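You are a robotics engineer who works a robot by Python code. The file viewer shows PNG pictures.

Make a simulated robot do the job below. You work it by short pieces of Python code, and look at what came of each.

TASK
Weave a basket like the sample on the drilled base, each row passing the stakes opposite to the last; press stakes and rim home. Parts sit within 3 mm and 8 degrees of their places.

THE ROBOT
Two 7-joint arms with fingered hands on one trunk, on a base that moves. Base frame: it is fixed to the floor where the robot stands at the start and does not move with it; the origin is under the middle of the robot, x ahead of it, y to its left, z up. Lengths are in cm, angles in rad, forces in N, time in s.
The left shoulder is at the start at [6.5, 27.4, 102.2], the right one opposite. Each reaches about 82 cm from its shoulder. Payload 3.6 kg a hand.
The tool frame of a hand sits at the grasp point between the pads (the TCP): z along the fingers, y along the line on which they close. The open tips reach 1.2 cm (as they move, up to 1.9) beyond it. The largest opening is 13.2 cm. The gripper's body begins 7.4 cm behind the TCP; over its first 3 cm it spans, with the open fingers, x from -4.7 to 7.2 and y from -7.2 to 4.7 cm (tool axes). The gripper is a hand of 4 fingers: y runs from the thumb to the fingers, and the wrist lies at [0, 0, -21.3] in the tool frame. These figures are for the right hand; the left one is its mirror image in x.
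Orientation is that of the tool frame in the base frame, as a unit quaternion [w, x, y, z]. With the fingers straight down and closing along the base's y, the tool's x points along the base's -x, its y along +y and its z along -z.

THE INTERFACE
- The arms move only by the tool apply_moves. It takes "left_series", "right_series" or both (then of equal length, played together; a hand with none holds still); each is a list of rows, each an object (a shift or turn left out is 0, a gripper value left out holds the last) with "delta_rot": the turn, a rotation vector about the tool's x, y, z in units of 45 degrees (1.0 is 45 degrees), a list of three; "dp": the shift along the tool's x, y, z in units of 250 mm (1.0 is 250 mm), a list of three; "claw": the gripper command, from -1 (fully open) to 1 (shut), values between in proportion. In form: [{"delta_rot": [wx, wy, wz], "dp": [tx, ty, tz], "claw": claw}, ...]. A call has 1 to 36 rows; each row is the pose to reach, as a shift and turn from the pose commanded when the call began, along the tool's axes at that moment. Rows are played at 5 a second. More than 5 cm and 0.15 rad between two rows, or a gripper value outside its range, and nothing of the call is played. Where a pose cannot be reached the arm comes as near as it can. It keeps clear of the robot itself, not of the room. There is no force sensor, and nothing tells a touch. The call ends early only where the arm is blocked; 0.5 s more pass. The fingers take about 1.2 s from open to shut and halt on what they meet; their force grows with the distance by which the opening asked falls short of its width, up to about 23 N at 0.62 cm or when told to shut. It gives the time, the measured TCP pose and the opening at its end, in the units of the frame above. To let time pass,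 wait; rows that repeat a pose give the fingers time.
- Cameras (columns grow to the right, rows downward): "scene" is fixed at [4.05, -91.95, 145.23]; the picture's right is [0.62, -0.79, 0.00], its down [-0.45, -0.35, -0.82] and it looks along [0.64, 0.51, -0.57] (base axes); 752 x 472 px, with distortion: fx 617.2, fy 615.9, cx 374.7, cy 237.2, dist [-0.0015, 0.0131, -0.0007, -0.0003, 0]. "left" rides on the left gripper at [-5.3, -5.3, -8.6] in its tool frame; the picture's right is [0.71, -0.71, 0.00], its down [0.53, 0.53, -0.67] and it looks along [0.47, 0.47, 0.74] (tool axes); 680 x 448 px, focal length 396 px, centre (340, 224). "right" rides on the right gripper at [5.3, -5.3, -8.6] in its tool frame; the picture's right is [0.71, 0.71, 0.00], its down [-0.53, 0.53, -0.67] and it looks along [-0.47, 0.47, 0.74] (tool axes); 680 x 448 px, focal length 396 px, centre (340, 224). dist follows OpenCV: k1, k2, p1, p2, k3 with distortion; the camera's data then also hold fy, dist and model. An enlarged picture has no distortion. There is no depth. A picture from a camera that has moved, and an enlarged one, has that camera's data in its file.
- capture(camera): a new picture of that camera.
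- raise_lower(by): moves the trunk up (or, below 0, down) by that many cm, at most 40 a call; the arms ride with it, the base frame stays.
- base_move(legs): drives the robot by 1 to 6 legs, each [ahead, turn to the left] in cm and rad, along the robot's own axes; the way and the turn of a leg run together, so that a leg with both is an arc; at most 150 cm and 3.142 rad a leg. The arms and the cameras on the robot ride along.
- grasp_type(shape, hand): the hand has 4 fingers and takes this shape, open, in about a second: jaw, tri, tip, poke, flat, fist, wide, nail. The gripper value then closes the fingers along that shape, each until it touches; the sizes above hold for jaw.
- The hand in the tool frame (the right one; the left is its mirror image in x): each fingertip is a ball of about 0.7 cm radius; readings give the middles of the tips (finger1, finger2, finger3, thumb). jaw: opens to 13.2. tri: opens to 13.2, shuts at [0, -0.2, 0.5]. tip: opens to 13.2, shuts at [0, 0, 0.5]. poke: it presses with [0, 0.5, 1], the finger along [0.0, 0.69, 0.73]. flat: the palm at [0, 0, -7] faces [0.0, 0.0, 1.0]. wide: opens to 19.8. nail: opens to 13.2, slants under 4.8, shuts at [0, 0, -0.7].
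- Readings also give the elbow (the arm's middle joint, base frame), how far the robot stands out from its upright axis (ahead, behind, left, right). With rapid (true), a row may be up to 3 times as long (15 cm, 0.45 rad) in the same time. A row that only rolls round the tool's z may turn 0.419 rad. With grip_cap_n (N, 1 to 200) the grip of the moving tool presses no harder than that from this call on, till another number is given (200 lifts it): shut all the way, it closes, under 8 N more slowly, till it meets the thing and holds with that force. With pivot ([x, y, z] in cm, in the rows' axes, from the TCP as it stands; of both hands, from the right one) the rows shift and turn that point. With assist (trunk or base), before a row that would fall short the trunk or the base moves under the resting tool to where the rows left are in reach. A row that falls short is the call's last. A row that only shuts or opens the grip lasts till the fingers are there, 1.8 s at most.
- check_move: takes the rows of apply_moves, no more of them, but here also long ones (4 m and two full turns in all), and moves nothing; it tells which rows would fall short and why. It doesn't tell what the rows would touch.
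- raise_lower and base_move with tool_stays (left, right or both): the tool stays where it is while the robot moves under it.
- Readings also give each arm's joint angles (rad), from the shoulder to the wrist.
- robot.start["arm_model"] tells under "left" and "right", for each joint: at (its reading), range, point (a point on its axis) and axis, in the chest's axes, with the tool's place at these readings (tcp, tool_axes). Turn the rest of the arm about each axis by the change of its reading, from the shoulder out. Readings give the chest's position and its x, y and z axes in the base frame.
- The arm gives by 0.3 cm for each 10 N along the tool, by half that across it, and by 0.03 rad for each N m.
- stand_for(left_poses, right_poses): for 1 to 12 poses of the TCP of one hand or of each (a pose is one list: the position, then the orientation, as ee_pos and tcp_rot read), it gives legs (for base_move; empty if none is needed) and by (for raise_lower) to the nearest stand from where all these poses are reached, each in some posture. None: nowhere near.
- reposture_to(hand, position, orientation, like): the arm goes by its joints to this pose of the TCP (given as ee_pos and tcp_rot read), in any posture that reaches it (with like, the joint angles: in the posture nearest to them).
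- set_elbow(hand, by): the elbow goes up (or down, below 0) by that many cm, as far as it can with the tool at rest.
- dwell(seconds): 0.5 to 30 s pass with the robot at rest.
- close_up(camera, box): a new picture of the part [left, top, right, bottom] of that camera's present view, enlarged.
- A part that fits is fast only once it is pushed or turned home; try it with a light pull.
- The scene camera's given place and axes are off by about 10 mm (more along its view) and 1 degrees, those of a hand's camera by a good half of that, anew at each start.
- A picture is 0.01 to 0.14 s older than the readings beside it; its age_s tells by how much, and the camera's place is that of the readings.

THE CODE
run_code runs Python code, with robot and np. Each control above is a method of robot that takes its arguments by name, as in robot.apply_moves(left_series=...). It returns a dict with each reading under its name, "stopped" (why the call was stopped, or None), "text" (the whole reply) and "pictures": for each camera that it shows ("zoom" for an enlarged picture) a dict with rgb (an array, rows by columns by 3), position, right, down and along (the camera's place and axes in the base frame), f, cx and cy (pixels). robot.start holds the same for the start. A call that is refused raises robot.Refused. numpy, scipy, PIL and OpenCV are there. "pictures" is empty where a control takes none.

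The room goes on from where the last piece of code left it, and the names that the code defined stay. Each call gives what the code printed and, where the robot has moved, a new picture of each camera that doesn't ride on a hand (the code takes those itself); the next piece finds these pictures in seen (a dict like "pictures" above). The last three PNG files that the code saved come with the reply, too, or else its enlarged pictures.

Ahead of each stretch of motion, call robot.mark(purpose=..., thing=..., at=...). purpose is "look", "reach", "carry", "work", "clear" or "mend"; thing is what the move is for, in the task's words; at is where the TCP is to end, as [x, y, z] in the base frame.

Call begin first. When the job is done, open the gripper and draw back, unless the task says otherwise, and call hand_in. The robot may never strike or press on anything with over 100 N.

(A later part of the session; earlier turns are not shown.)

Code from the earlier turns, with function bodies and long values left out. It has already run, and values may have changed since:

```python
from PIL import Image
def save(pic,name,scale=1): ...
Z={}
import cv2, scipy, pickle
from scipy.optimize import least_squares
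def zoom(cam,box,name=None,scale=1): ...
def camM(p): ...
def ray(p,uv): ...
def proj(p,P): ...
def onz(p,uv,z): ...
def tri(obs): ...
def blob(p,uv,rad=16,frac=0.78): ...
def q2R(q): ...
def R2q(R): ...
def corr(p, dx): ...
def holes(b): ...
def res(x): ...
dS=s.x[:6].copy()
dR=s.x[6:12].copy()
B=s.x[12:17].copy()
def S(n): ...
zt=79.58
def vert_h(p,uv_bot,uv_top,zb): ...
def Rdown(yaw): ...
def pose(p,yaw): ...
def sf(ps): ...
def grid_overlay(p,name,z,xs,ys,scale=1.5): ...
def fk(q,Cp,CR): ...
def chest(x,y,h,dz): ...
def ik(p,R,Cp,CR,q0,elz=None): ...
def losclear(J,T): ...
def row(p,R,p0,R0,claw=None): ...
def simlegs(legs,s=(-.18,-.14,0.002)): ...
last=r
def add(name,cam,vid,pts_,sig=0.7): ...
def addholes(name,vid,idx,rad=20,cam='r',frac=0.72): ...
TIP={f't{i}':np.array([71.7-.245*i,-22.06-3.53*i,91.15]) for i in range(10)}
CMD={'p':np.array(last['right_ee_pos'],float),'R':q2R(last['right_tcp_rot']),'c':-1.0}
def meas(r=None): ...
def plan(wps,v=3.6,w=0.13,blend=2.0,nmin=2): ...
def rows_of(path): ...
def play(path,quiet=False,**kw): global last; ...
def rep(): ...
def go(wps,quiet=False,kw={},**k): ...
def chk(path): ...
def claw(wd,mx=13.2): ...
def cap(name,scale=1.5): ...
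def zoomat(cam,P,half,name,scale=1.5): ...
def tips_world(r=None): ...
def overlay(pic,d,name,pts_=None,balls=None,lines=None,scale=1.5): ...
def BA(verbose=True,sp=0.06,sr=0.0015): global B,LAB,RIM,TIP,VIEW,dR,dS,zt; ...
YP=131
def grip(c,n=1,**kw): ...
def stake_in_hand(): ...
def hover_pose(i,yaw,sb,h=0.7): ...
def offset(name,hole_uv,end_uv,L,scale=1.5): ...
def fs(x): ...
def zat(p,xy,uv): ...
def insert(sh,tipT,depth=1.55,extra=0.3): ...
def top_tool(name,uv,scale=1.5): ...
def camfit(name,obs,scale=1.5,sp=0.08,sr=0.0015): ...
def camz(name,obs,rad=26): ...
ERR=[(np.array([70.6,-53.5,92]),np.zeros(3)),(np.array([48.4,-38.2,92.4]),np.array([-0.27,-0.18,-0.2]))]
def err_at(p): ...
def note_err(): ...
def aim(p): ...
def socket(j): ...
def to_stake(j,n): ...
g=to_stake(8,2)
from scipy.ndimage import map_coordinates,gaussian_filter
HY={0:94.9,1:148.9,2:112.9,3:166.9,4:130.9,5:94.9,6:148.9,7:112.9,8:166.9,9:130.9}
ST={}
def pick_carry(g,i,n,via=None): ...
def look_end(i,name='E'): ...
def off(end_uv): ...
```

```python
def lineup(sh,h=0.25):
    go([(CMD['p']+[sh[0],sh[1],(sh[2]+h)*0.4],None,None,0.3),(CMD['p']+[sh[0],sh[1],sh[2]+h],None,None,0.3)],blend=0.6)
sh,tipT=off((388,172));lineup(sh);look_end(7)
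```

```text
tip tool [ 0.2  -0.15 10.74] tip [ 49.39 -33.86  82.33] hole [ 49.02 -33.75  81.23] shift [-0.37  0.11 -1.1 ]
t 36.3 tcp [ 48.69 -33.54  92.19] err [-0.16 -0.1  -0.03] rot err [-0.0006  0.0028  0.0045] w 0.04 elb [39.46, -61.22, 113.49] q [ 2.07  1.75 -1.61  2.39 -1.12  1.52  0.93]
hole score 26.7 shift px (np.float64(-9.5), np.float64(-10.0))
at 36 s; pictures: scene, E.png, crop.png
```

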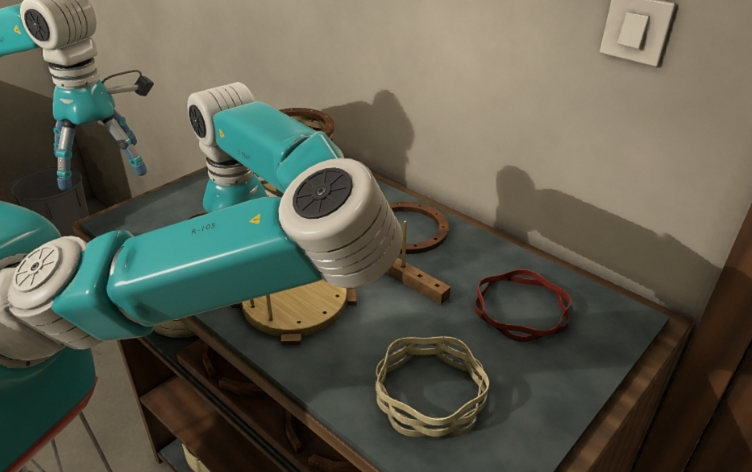

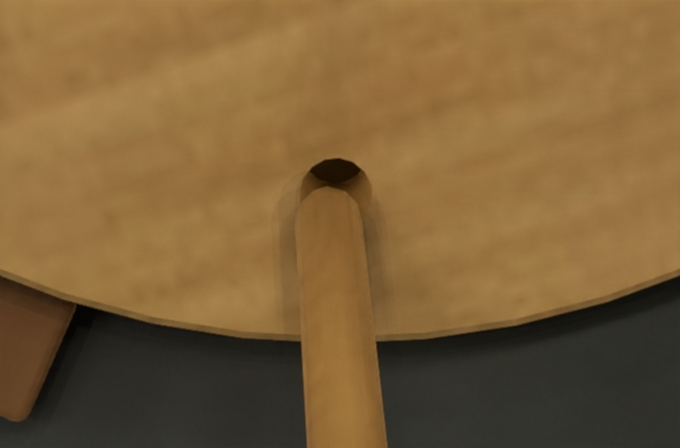

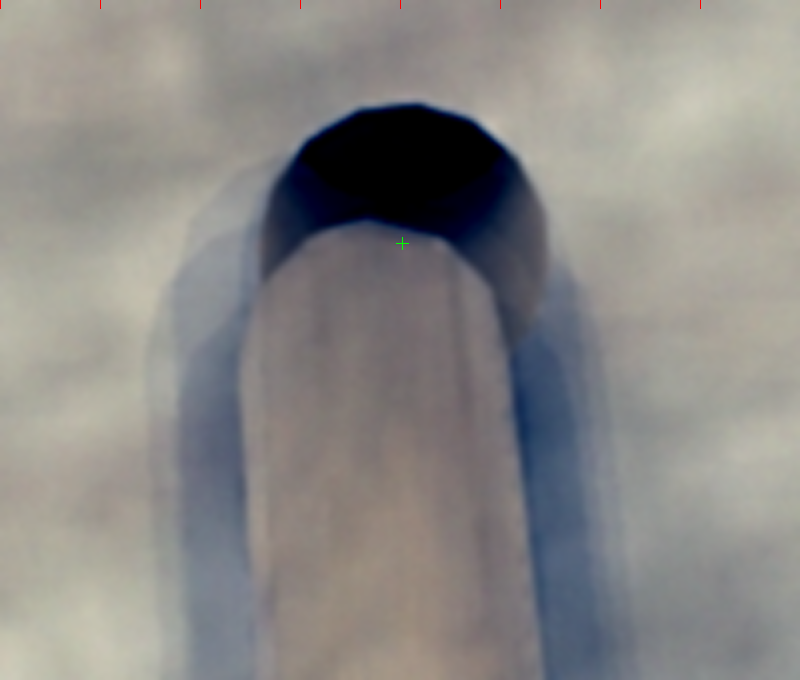

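```python
def basepic(name):
    return zoom('right',[210,0,470,240],name,1)
def topdet(name):
    pic=Z[name];im=np.asarray(pic['rgb']).astype(float);u0=pic['cx']+0.019*pic['f'];v0=pic['cy']-0.007*pic['f']
    x0,y0=int(u0)-30,int(v0)-45;w=gaussian_filter(im[y0:y0+90,x0:x0+60,0]-im[y0:y0+90,x0:x0+60,2],3)
    y,x=np.unravel_index(w.argmax(),w.shape);return np.array([x0+x-pic['cx'],y0+y-pic['cy']])/pic['f']*10.4
def press(i,n,sh,tipT):
    robot.mark(purpose='work',thing=f'stake {n}',at=list(holes(B)[i]+[0,0,ST['L']-1.55]))
    zoom('right',[300,180,400,260],'T0');e0=meas()[0]-CMD['p'];p,R=meas();lean=(R@tipT)*[1,1,0]
    a=CMD['p']+[sh[0],sh[1],0];z0=CMD['p'][2]+sh[2]
    w=[(np.r_[a[:2],z0+0.1],None,None,0.25),(np.r_[a[:2],z0-0.35],None,None,0.3),(np.r_[a[:2]+lean[:2],z0-0.8],None,None,0.4),(np.r_[a[:2]+lean[:2],z0-1.55-0.55],None,None,0.4)]
    go(w,blend=1.0);zoom('right',[300,180,400,260],'T1');basepic('B1')
    bot=meas()[0][2]-ST['L'];slip=topdet('T1')-topdet('T0')
    print('end z',round(bot,2),'give',(meas()[0]-CMD['p']-e0).round(2),'top moved',slip.round(2));ST['zp']=meas()[0][2];ST['e0']=e0
    return bot+max(slip[1],0)/0.67
def pull():
    z=ST['zp']-ST['e0'][2]
    go([(np.r_[CMD['p'][:2],z],None,None,0.35),(np.r_[CMD['p'][:2],z+0.45],None,None,0.25)],blend=0.5,kw=dict(grip_cap_n=1.5))
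    zoom('right',[300,180,400,260],'T2');basepic('B2')
    print('rose',round(meas()[0][2]-ST['zp'],2),'top moved',(topdet('T2')-topdet('T1')).round(2))
    Image.fromarray(np.hstack([Z['B1']['rgb'],Z['B2']['rgb']])).save('pp.png')
sh,tipT=off((374,219));b=press(7,2,sh,tipT)
if b<79.95: pull()
```

```text
tip tool [ 0.25 -0.38 10.74] tip [ 49.11 -33.63  81.45] hole [ 49.08 -33.7   81.23] shift [-0.02 -0.06 -0.21]
t 38.4 tcp [ 49.17 -33.55  90.3 ] err [-0.07  0.05  0.39] rot err [ 0.0044 -0.0005  0.0062] w 0.04 elb [39.48, -60.96, 113.43] q [ 2.02  1.74 -1.63  2.4  -1.17  1.47  0.93]
end z 79.56 give [0.09 0.15 0.42] top moved [-0.03  0.06]
t 39.7 tcp [ 49.04 -33.7   90.53] err [-0.2  -0.1  -0.25] rot err [0.0011 0.0017 0.0062] w 0.09 elb [39.36, -61.09, 113.27] q [ 2.03  1.75 -1.62  2.4  -1.16  1.48  0.93]
rose 0.23 top moved [-0.03 -0.18]
at 40 s; pictures: scene, T2.png, B2.png, pp.png
```

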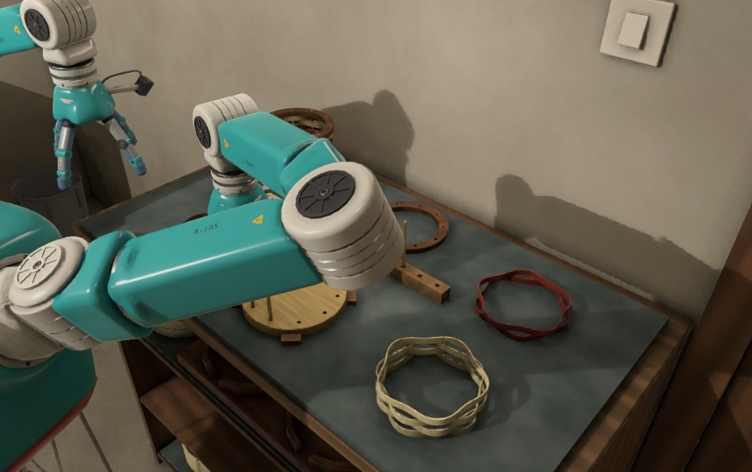

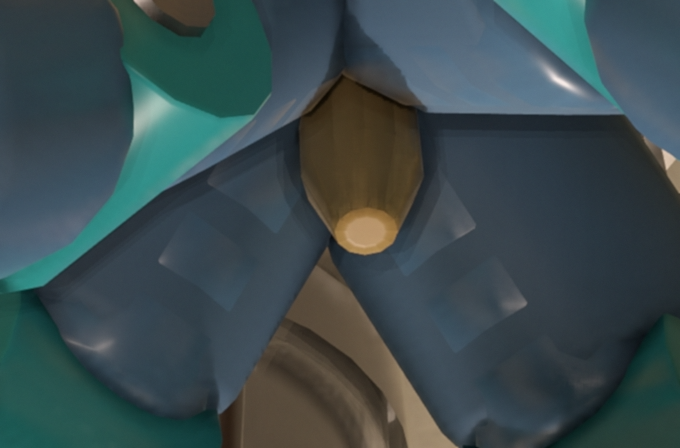

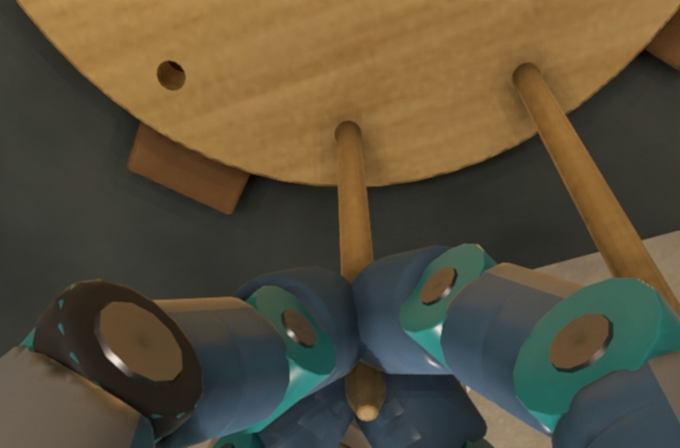

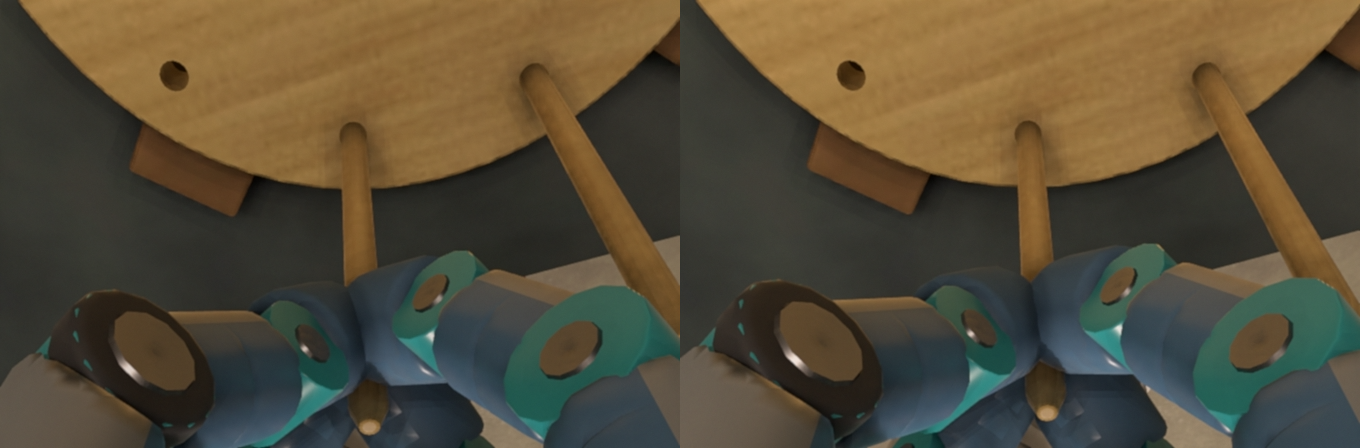

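```python
def next_stake(j,i,n):
    g=to_stake(j,n);assert np.linalg.norm(meas()[0]-g)<0.5
    pick_carry(g,i,n);look_end(i);basepic('B0')
    Image.fromarray(np.hstack([cv2.resize(np.asarray(Z['B0']['rgb']),(680,448)),np.asarray(Z['E']['rgb'])])).save('E.png')
    import os;os.remove('B0.png');os.utime('crop.png')
next_stake(7,5,3)
```

```text
t 44.0 tcp [ 71.04 -46.29  90.1 ] err [-0.12  0.01 -0.18] rot err [-0.0017 -0.0036  0.0084] w 2.2 elb [44.71, -58.12, 111.69] q [ 1.81  1.57 -1.67  1.44 -1.25  1.53 -0.21]
target [ 71.26 -46.49  90.25]
gripped at [ 71.27 -46.66  90.19] w 0.07 L 10.61
t 48.3 tcp [ 51.07 -41.91  92.62] err [-0.06 -0.34 -0.28] rot err [-0.0014 -0.0015  0.0022] w 0.06 elb [33.46, -64.74, 111.18] q [ 1.97  1.99 -1.57  2.29 -1.17  1.62  0.92]
hole score 23.5 shift px (np.float64(-1.0), np.float64(-11.0))
at 48 s; pictures: scene, E.png, crop.png
```

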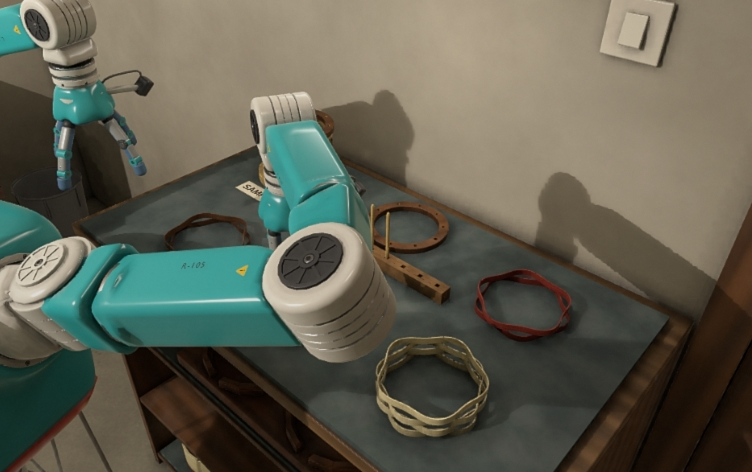

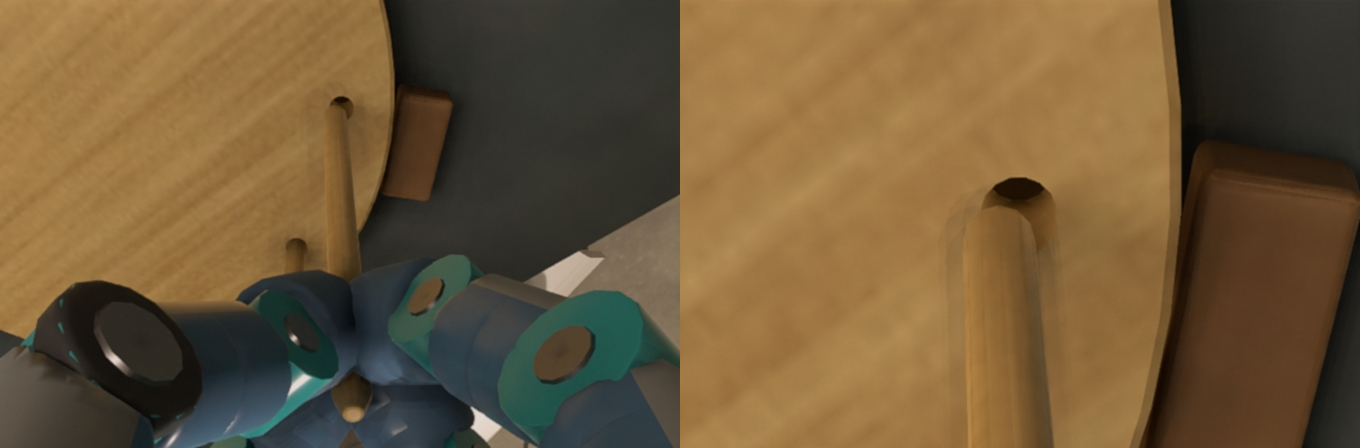

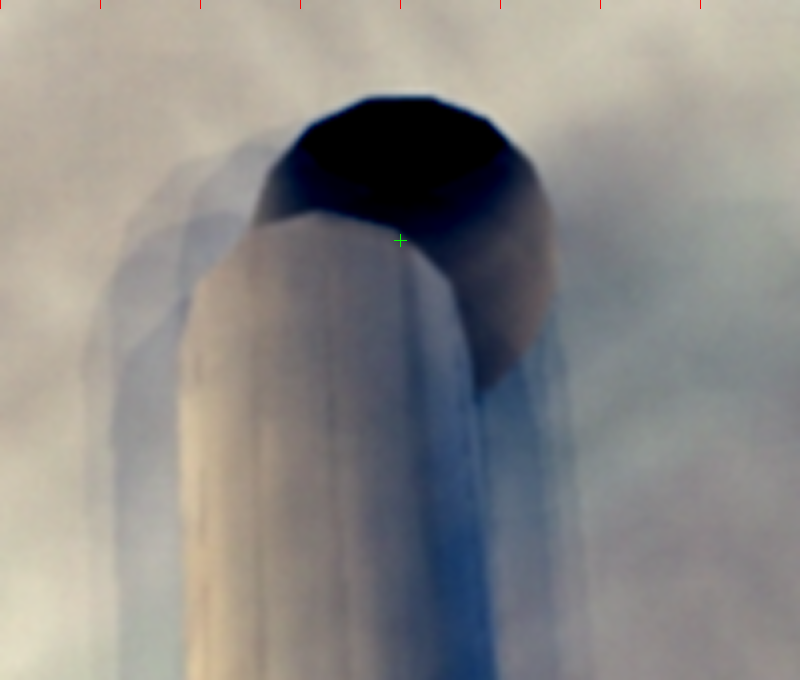

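```python
sh,tipT=off((324,211));lineup(sh);look_end(5)
import os;os.remove('E.png')
```

```text
tip tool [-0.12 -0.2  10.61] tip [ 51.27 -41.79  82.01] hole [ 51.02 -41.78  81.23] shift [-0.25  0.   -0.78]
t 49.1 tcp [ 50.57 -41.88  92.25] err [-0.31 -0.31 -0.12] rot err [-0.0001  0.0028  0.0064] w 0.06 elb [33.11, -64.91, 111.42] q [ 1.96  1.99 -1.57  2.31 -1.17  1.61  0.93]
hole score 28.9 shift px (np.float64(-9.0), np.float64(7.0))
at 49 s; pictures: scene, crop.png
```

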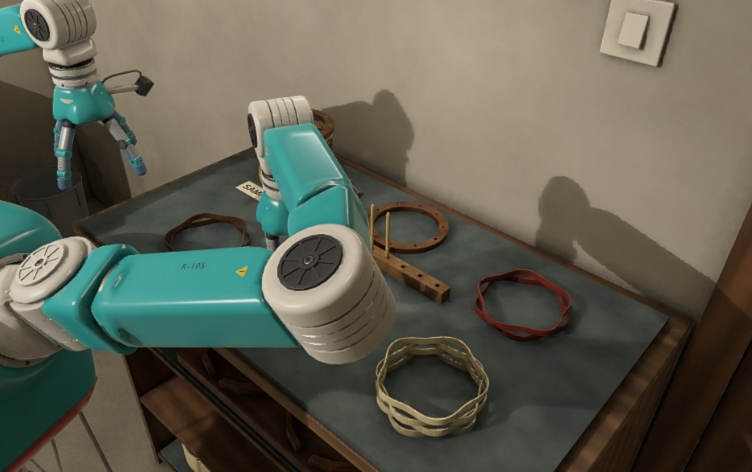

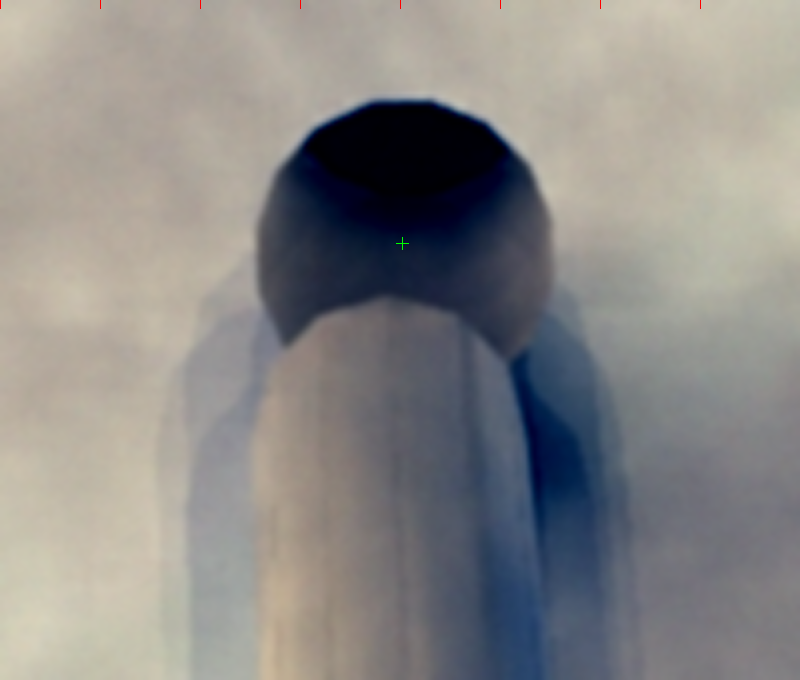

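```python
def finish(i,n,end):
    sh,tipT=off(end);assert np.linalg.norm(sh[:2])<0.25
    b=press(i,n,sh,tipT);assert b<79.9,b
    pull()
    for f in('T0','T1','T2','B1','B2'):
        if os.path.exists(f+'.png'):os.remove(f+'.png')
finish(5,3,(390,297))
```

```text
tip tool [-0.31 -0.37 10.61] tip [ 50.88 -41.54  81.64] hole [ 50.94 -41.63  81.23] shift [ 0.07 -0.09 -0.4 ]
t 51.2 tcp [ 51.09 -41.43  90.44] err [-0.17 -0.11  0.57] rot err [ 0.0029 -0.0027  0.0036] w 0.13 elb [33.6, -64.5, 111.33] q [ 1.92  1.98 -1.6   2.33 -1.22  1.54  0.94]
end z 79.83 give [0.15 0.2  0.69] top moved [0.12 0.11]
Traceback (most recent call last):
  File "code43", line 8, in <module>
    finish(5,3,(390,297))
    ~~~~~~^^^^^^^^^^^^^^^
  File "code43", line 4, in finish
    b=press(i,n,sh,tipT);assert b<79.9,b
                                ^^^^^^
AssertionError: 79.98838270426572
at 51 s; pictures: scene, T0.png, T1.png, B1.png
```

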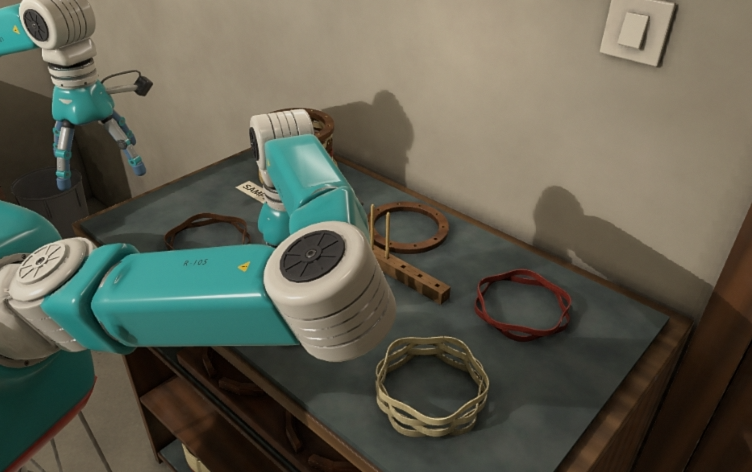

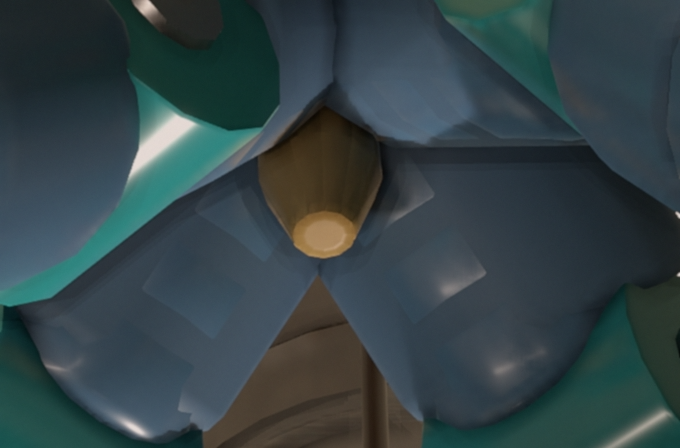

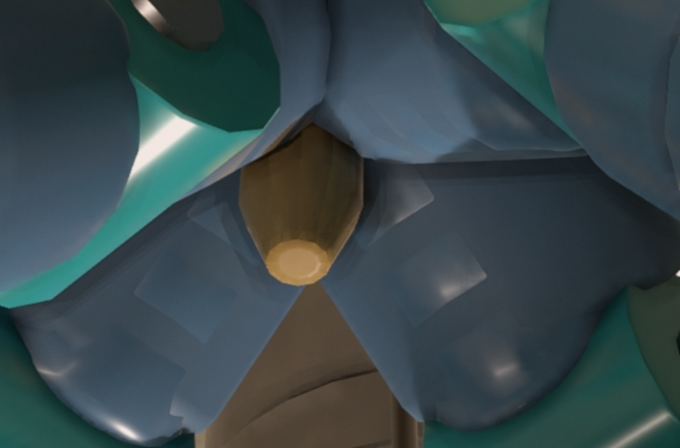

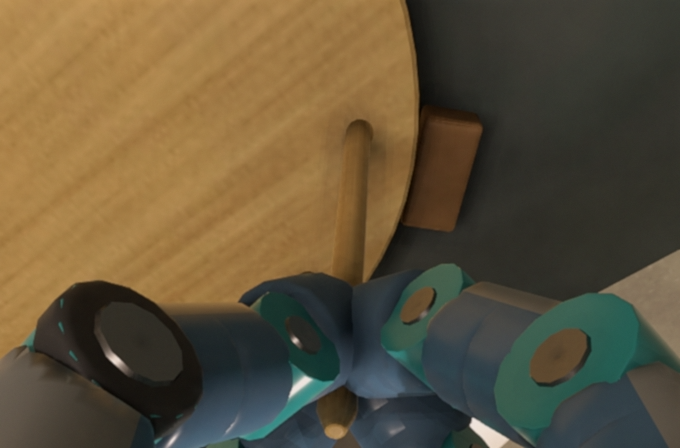

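```python
pic=Z['B1'];pH=corr(pic,dR);p,R=meas()
Hh=onz(pH,(358,135),B[2])[0];print('hole',Hh,holes(B)[5],'tcp',p,last['right_fingertips'])
pT=corr(Z['T1'],dR)
for zz in (91.25,91.45,91.6):print(zz,onz(pT,(298,261),zz)[0]-Hh)
print('view dir',pH['along'],'right',pH['right'])
overlay(pic,dR,'o',lines=[[Hh,Hh+[0,0,10.05]]],pts_=[Hh+[0,0,10.05]],scale=2)
```

```text
hole [ 50.97422786 -41.52588742  81.23176305] [ 50.93917661 -41.72978831  81.23176305] tcp [ 51.09 -41.43  90.44] [[0.54, 0.06, 0.4], [0.03, 0.76, 0.46], [-0.78, -0.02, 0.49], [0.02, -0.61, 0.51]]
91.25 [-0.01752354  0.30894479 10.01823695]
91.45 [ 0.12079672  0.19369239 10.21823695]
91.6 [ 0.22453692  0.10725308 10.36823695]
view dir [-0.50730492  0.43209516 -0.74561082] right [-0.64231299 -0.76640931 -0.00712598]
at 51 s; pictures: o.png
```

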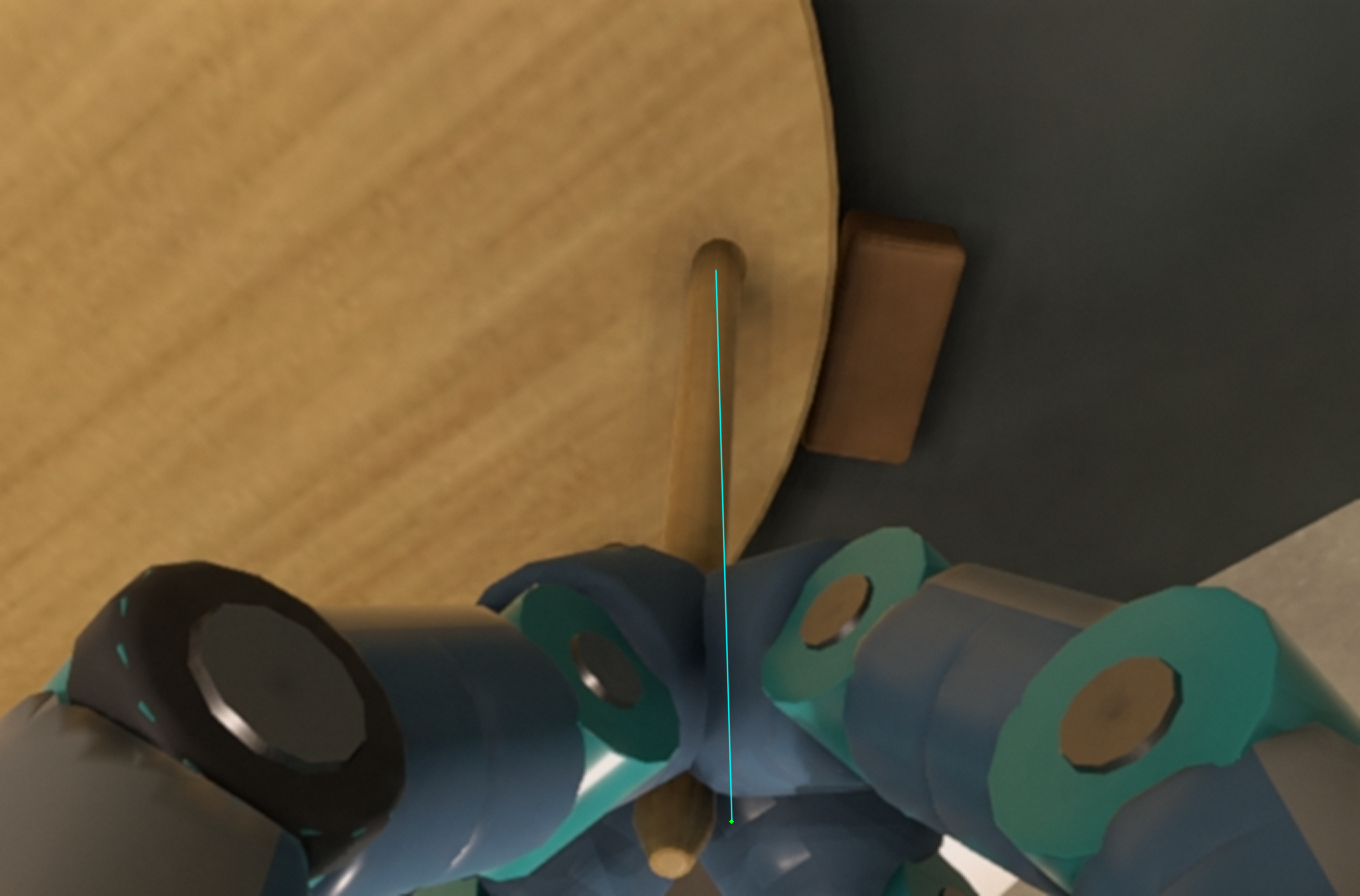

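```python
zoom('right',[300,180,400,260],'T1');basepic('B1')
for n in('T1','B1'):print({k:v for k,v in Z[n].items() if k!='rgb'})
```

```text
{'position': array([ 56.77, -46.23,  98.87]), 'right': array([-0.6413, -0.7673, -0.0057]), 'down': array([-0.5729,  0.4738,  0.6688]), 'along': array([-0.5104,  0.4321, -0.7435]), 'f': 2216.2, 'cx': 284.0, 'cy': 246.4, 'age_s': 0.035}
{'position': array([ 56.77, -46.23,  98.87]), 'right': array([-0.6413, -0.7673, -0.0057]), 'down': array([-0.5729,  0.4738,  0.6688]), 'along': array([-0.5104,  0.4321, -0.7435]), 'f': 738.7, 'cx': 340.0, 'cy': 418.1, 'age_s': 0.035}
at 51 s; pictures: T1.png, B1.png
```

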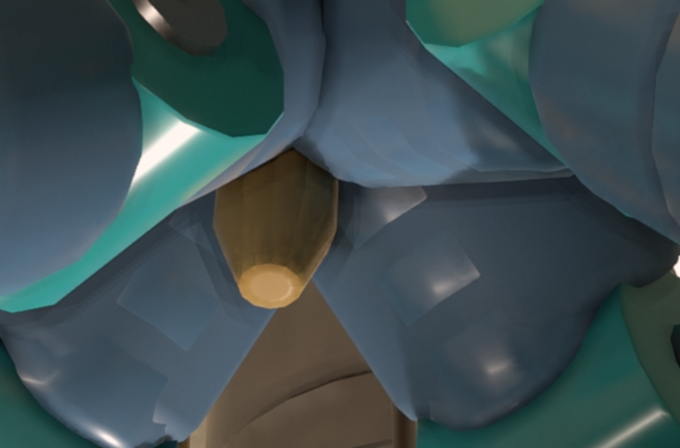

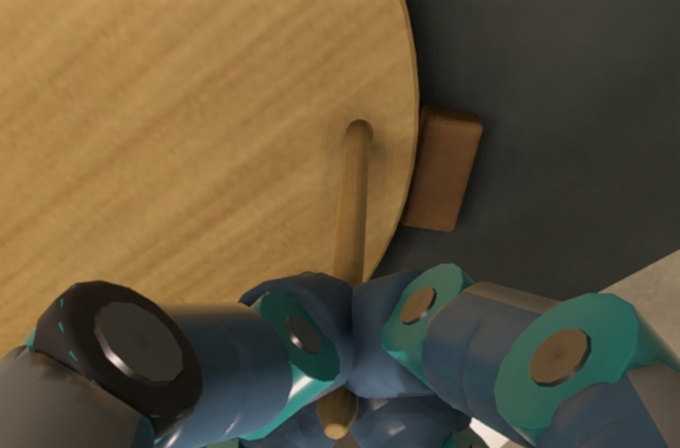

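```python
robot.mark(purpose='mend',thing='stake 3',at=[50.97,-41.6,90.45])
go([(CMD['p']+[0,0,0.7],None,claw(1.8),0.3)],blend=0.5,kw=dict(grip_cap_n=12))
basepic('B1');zoom('right',[300,180,400,260],'T1')
```

```text
t 52.5 tcp [ 51.13 -41.47  90.48] err [-0.13 -0.15 -0.09] rot err [-0.0001  0.0028  0.0036] w 2.0 elb [33.96, -64.75, 111.49] q [ 1.91  1.98 -1.59  2.32 -1.21  1.55  0.94]
at 53 s; pictures: scene, B1.png, T1.png
```

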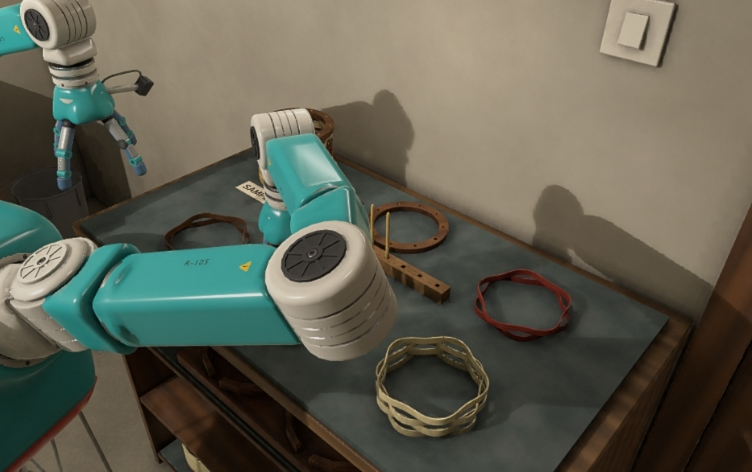

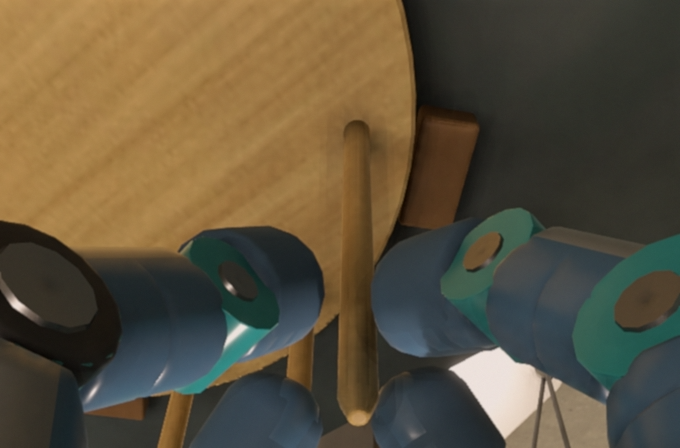

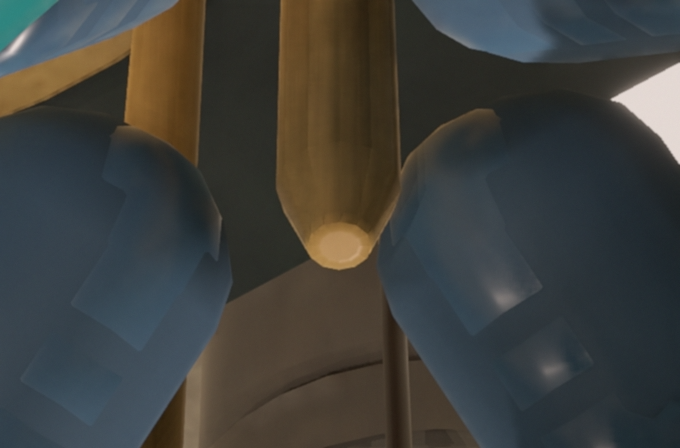

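```python
def top_height(hole_uv,top_uv):
    pH=corr(Z['B1'],dR);Hh=onz(pH,hole_uv,B[2])[0];pT=corr(Z['T1'],dR)
    s=least_squares(lambda z:proj(pT,Hh+[0,0,z[0]])[0]-top_uv,[10.]);print('hole',Hh.round(2),'height',s.x.round(2),'side px',s.fun.round(1));return Hh
Hh=top_height((356,134),(338,244))
d=(Hh-meas()[0])*[1,1,0];print(d)
play([(CMD['p']+d,CMD['R'],CMD['c']),(CMD['p']+d,CMD['R'],1.0)],grip_cap_n=12)
zoom('right',[300,180,400,260],'T0');print(last['right_fingertips'])
```

```text
hole [ 51.04 -41.55  81.23] height [10.27] side px [27. -1.]
[-0.08512628 -0.07519377 -0.        ]
t 54.2 tcp [ 51.07 -41.52  90.29] err [-0.1  -0.13 -0.28] rot err [-0.0001  0.0028  0.0036] w 0.23 elb [33.71, -64.72, 111.53] q [ 1.91  1.98 -1.59  2.32 -1.21  1.55  0.94]
[[0.7, 0.0, 0.44], [0.04, 0.67, 0.46], [-0.61, 0.02, 0.48], [-0.03, -0.67, 0.42]]
at 54 s; pictures: scene, T0.png
```

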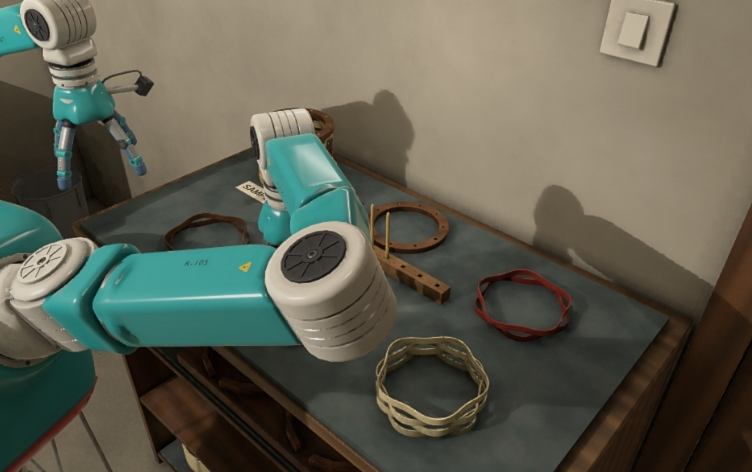

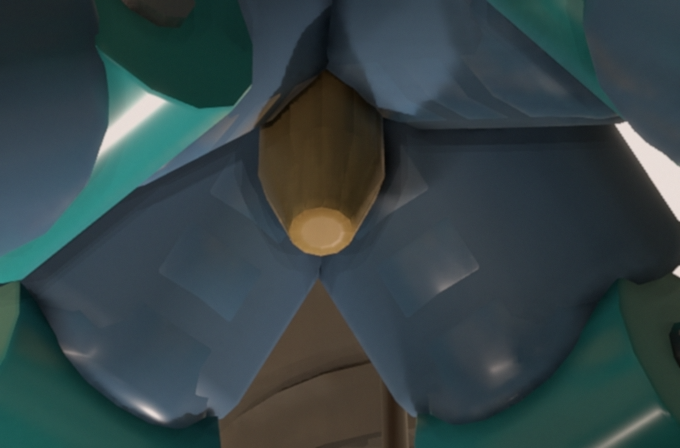

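```python
def topdet(name):
    pic=Z[name];im=np.asarray(pic['rgb']).astype(float)
    w=gaussian_filter(im[150:330,230:420,0]-0.6*im[150:330,230:420,2],9)
    y,x=np.unravel_index(w.argmax(),w.shape);return np.array([230+x,150+y])
robot.mark(purpose='work',thing='stake 3',at=[51.0,-41.55,90.15])
t0=topdet('T0');z0=meas()[0][2]
go([(CMD['p']+[-0.05,-0.05,-0.9],None,None,0.3)],blend=0.7)
zoom('right',[300,180,400,260],'T1');basepic('B1');print(t0,topdet('T1'),'sank',z0-meas()[0][2]);ST['zp']=meas()[0][2];ST['e0']=np.array([0,0,-0.15])
```

```text
t 55.4 tcp [ 51.26 -41.44  90.22] err [0.14 0.   0.55] rot err [ 0.0017 -0.007   0.0036] w 0.23 elb [33.58, -65.02, 111.17] q [ 1.9   1.98 -1.59  2.33 -1.22  1.54  0.94]
[321 232] [307 252] sank 0.07000000000000739
at 56 s; pictures: scene, T1.png, B1.png
```

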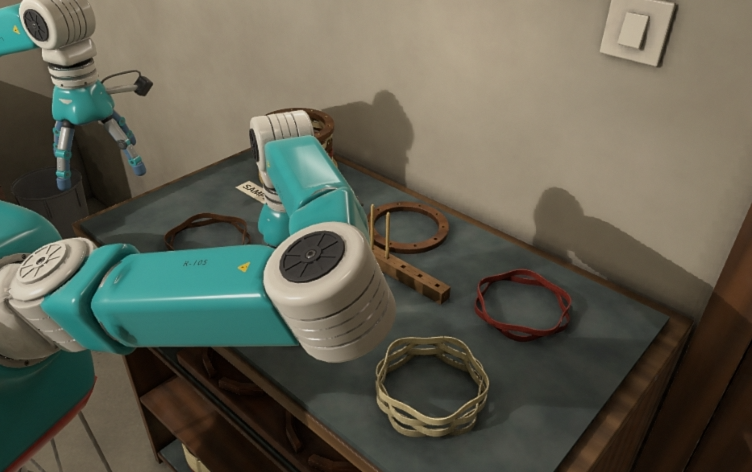

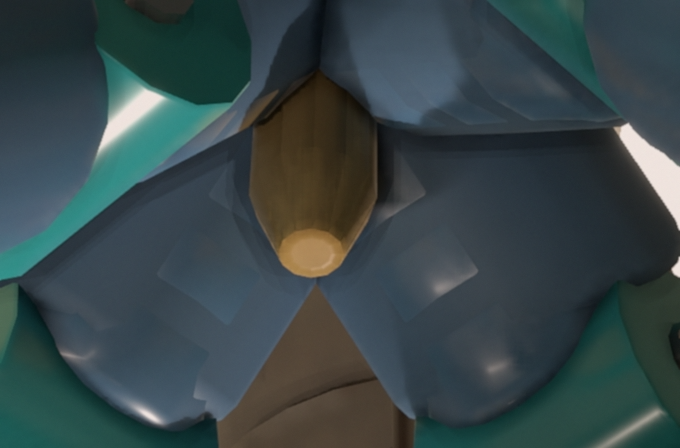

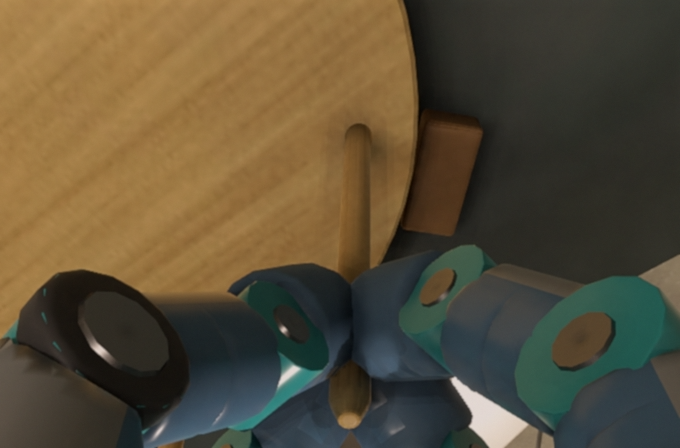

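```python
def pull():
    z=ST['zp']-ST['e0'][2];t1=topdet('T1')
    go([(np.r_[CMD['p'][:2]+[0.08,0.06],z],None,None,0.35),(np.r_[CMD['p'][:2]+[0.08,0.06],z+0.4],None,None,0.25)],blend=0.5,kw=dict(grip_cap_n=1.5))
    zoom('right',[300,180,400,260],'T2');basepic('B2');t2=topdet('T2')
    print('rose',round(meas()[0][2]-ST['zp'],2),'stake slid down in the grip',round((t1[1]-t2[1])/143,2),t1,t2)
    Image.fromarray(np.vstack([np.hstack([Z['B1']['rgb'],Z['B2']['rgb']]),np.hstack([Z['T1']['rgb'],Z['T2']['rgb']])])).save('pp.png')
    for f in('T0','T1','T2','B1','B2'):
        if os.path.exists(f+'.png'):os.remove(f+'.png')
pull()
```

```text
t 57.1 tcp [ 51.06 -41.4   90.56] err [-0.14 -0.02 -0.21] rot err [0.     0.     0.0051] w 0.11 elb [33.88, -64.67, 111.19] q [ 1.91  1.98 -1.58  2.32 -1.21  1.56  0.94]
rose 0.34 stake slid down in the grip 0.26 [307 252] [314 215]
at 57 s; pictures: scene, pp.png
```

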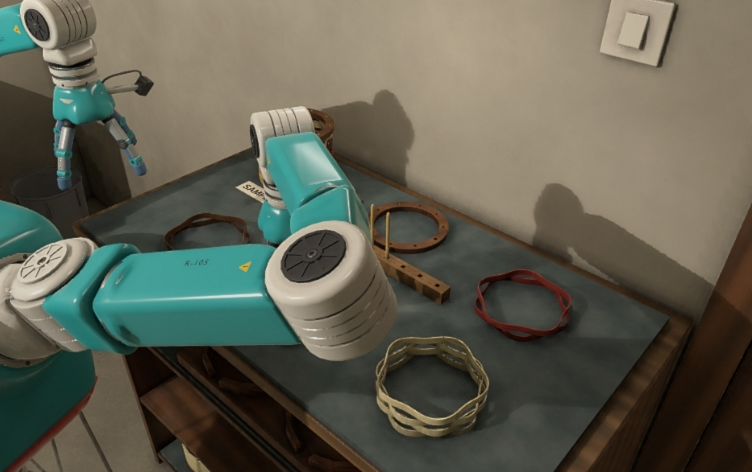

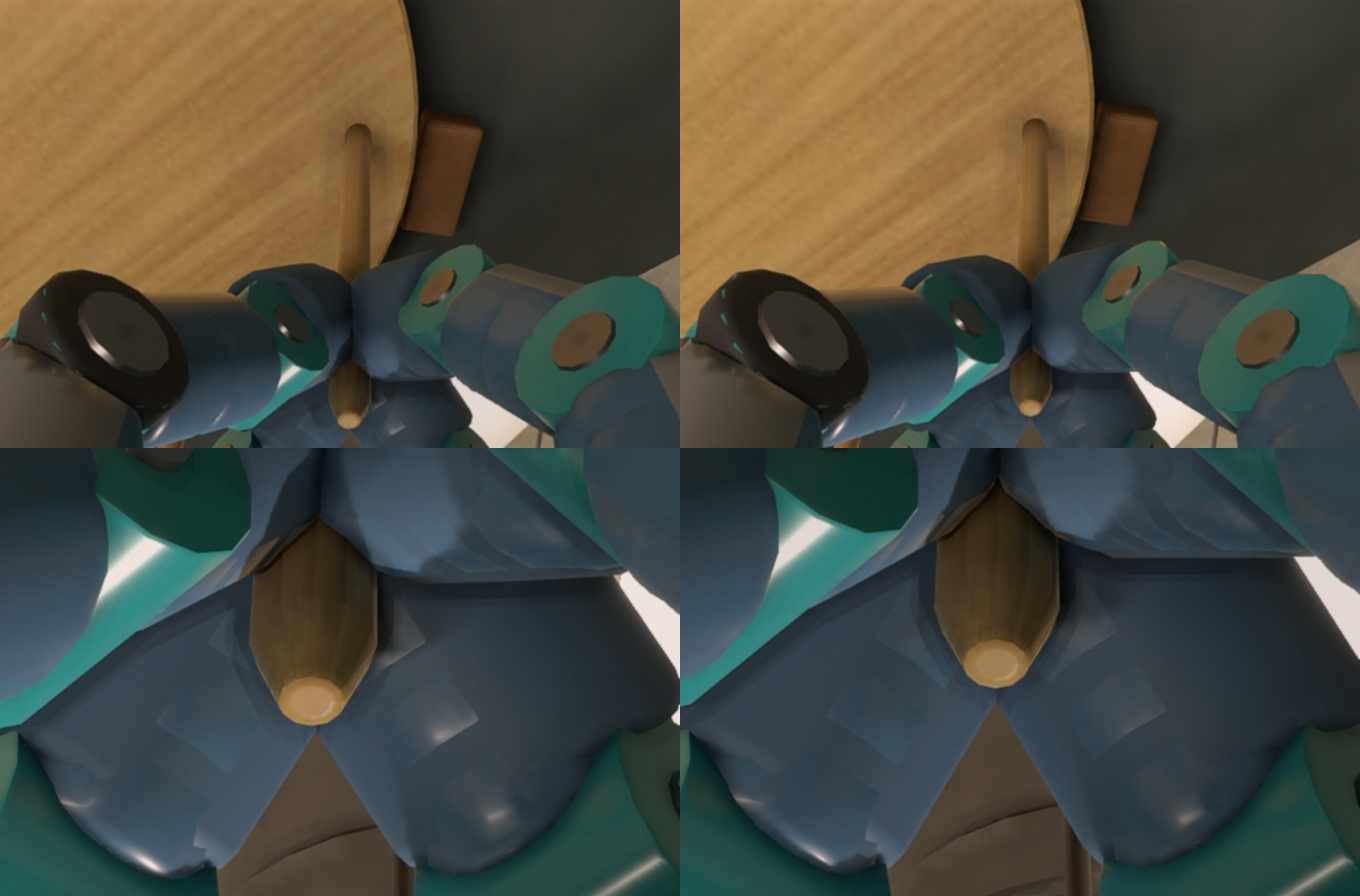

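```python
def to_stake(j,n):
    g=socket(j)-[0,0,0.75];p=CMD['p']
    robot.mark(purpose='clear',thing=f'stake {n-1}',at=list(meas()[0]+[0,0,3]))
    play([(p-[0,0,0.2],CMD['R'],1.0),(p-[0,0,0.2],CMD['R'],claw(2.2))],quiet=True,grip_cap_n=12)
    robot.mark(purpose='reach',thing=f'stake {n}',at=list(g))
    go([(p+[0,0,3.6],None,None,1.8),(aim(g)+[0,0,3.6],Rdown(YP),None),(aim(g),None,None,1.5)],blend=1.6)
    note_err();print('target',g.round(2));return g
def press(i,n,sh,tipT):
    robot.mark(purpose='work',thing=f'stake {n}',at=list(holes(B)[i]+[0,0,ST['L']-1.55]))
    zoom('right',[300,180,400,260],'T0');e0=meas()[0]-CMD['p'];p,R=meas();lean=(R@tipT)*[1,1,0]
    a=CMD['p']+[sh[0],sh[1],0];z0=CMD['p'][2]+sh[2];b=a[:2]+lean[:2]
    w=[(np.r_[a[:2],z0+0.1],None,None,0.25),(np.r_[a[:2],z0-0.35],None,None,0.3),(np.r_[b,z0-0.8],None,None,0.4),(np.r_[b,z0-1.4],None,None,0.4),(np.r_[b-[0.15,0.15],z0-1.55-0.6],None,None,0.35)]
    go(w,blend=1.0);zoom('right',[300,180,400,260],'T1');basepic('B1')
    t1=topdet('T1');lev=meas()[0][2]+(t1[1]-237)/143
    print('level',round(lev,2),'(home is 90.3) give',(meas()[0]-CMD['p']-e0).round(2),'top',topdet('T0'),t1);ST['zp']=meas()[0][2];ST['e0']=e0
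    return lev
def finish(i,n,end):
    sh,tipT=off(end);assert np.linalg.norm(sh[:2])<0.25
    b=press(i,n,sh,tipT);assert b<90.6,b
    pull()
next_stake(6,8,4)
```

```text
t 61.2 tcp [ 71.7  -42.85  90.3 ] err [ 0.13 -0.01 -0.1 ] rot err [-0.0018  0.0008  0.0076] w 2.07 elb [46.0, -56.05, 111.68] q [ 1.82  1.5  -1.66  1.43 -1.24  1.54 -0.14]
target [ 71.52 -42.92  90.25]
gripped at [ 71.45 -42.93  90.34] w 0.04 L 10.76
t 66.1 tcp [ 51.71 -30.45  92.8 ] err [-0.1  -0.16 -0.13] rot err [0.0022 0.0018 0.0042] w 0.12 elb [42.99, -58.24, 114.67] q [ 2.01  1.6  -1.55  2.26 -1.13  1.52  0.01]
hole score 29.6 shift px (np.float64(-14.0), np.float64(-9.0))
at 66 s; pictures: scene, E.png, crop.png
```

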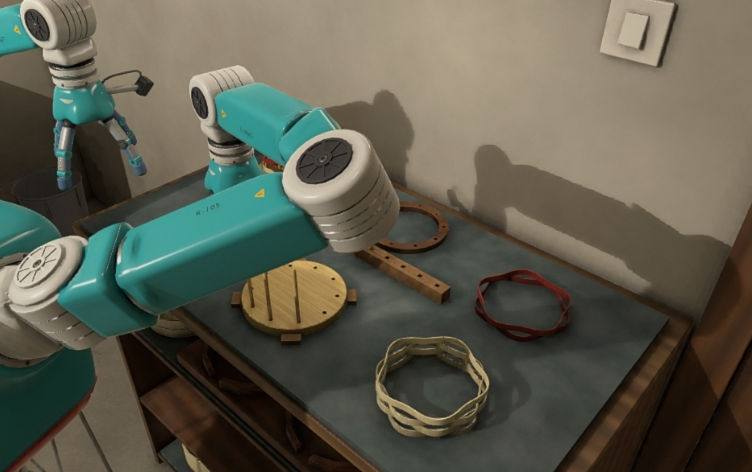

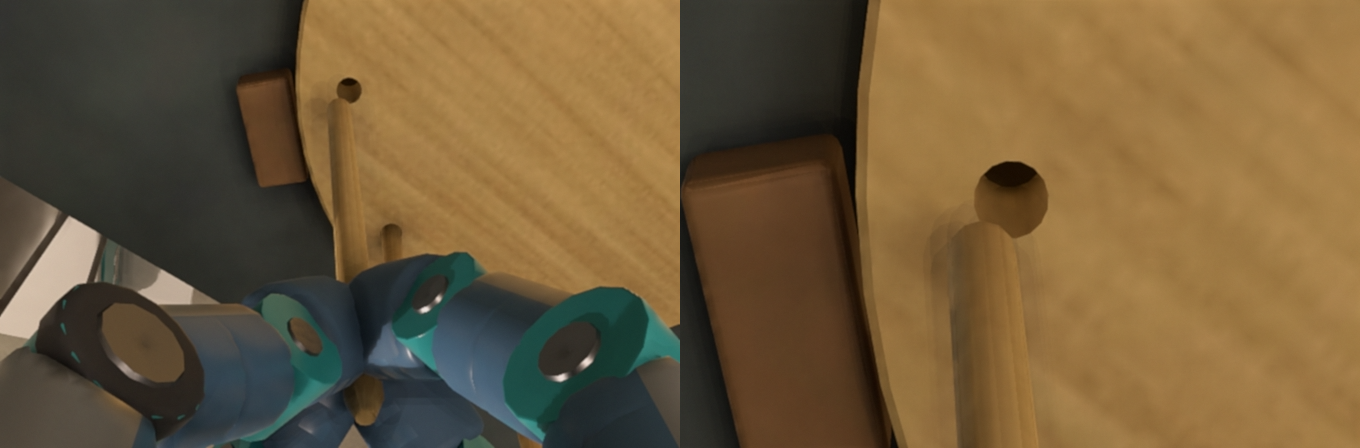

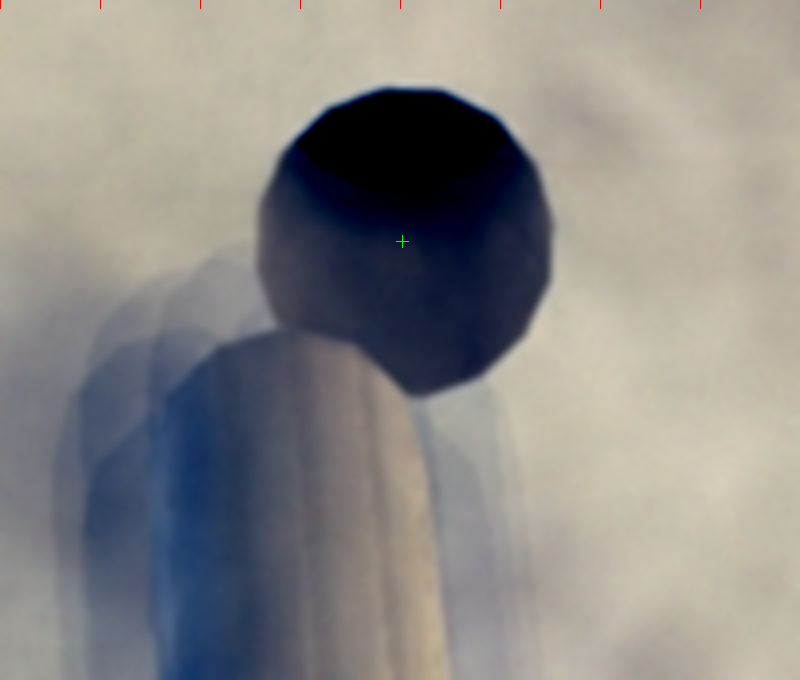

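```python
def press(i,n,sh,tipT):
    robot.mark(purpose='work',thing=f'stake {n}',at=list(holes(B)[i]+[0,0,ST['L']-1.55]))
    zoom('right',[300,180,400,260],'T0');e0=meas()[0]-CMD['p'];p,R=meas();t0=topdet('T0')
    top=np.array(corr(Z['T0'],dR)['right'])*(t0[0]-322)/213*0.75
    lean=(R@tipT-top)*[1,1,0];print('lean',lean.round(2))
    a=CMD['p']+[sh[0],sh[1],0];z0=CMD['p'][2]+sh[2];b=a[:2]+lean[:2]
    w=[(np.r_[a[:2],z0+0.1],None,None,0.25),(np.r_[a[:2],z0-0.35],None,None,0.3),(np.r_[b,z0-0.8],None,None,0.4),(np.r_[b,z0-1.4],None,None,0.4),(np.r_[b-[0.15,0.15],z0-1.55-0.6],None,None,0.35)]
    go(w,blend=1.0);zoom('right',[300,180,400,260],'T1');basepic('B1')
    t1=topdet('T1');lev=meas()[0][2]+(t1[1]-237)/143
    print('level',round(lev,2),'(home is 90.3) give',(meas()[0]-CMD['p']-e0).round(2),'top',t0,t1);ST['zp']=meas()[0][2];ST['e0']=e0
    return lev
def line(i,end):
    sh,tipT=off(end);lineup(sh,0.3);look_end(i);os.remove('E.png')
line(8,(288,329))
```

```text
tip tool [-0.18 -0.29 10.76] tip [ 51.58 -30.1   82.04] hole [ 51.76 -30.29  81.23] shift [ 0.18 -0.19 -0.81]
t 67.2 tcp [ 51.9  -30.65  92.38] err [-0.09 -0.18 -0.04] rot err [0.0022 0.0018 0.0042] w 0.07 elb [42.8, -58.22, 114.36] q [ 2.    1.61 -1.56  2.27 -1.14  1.51  0.  ]
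hole score 27.8 shift px (np.float64(-3.0), np.float64(-27.5))
at 67 s; pictures: scene, crop.png
```

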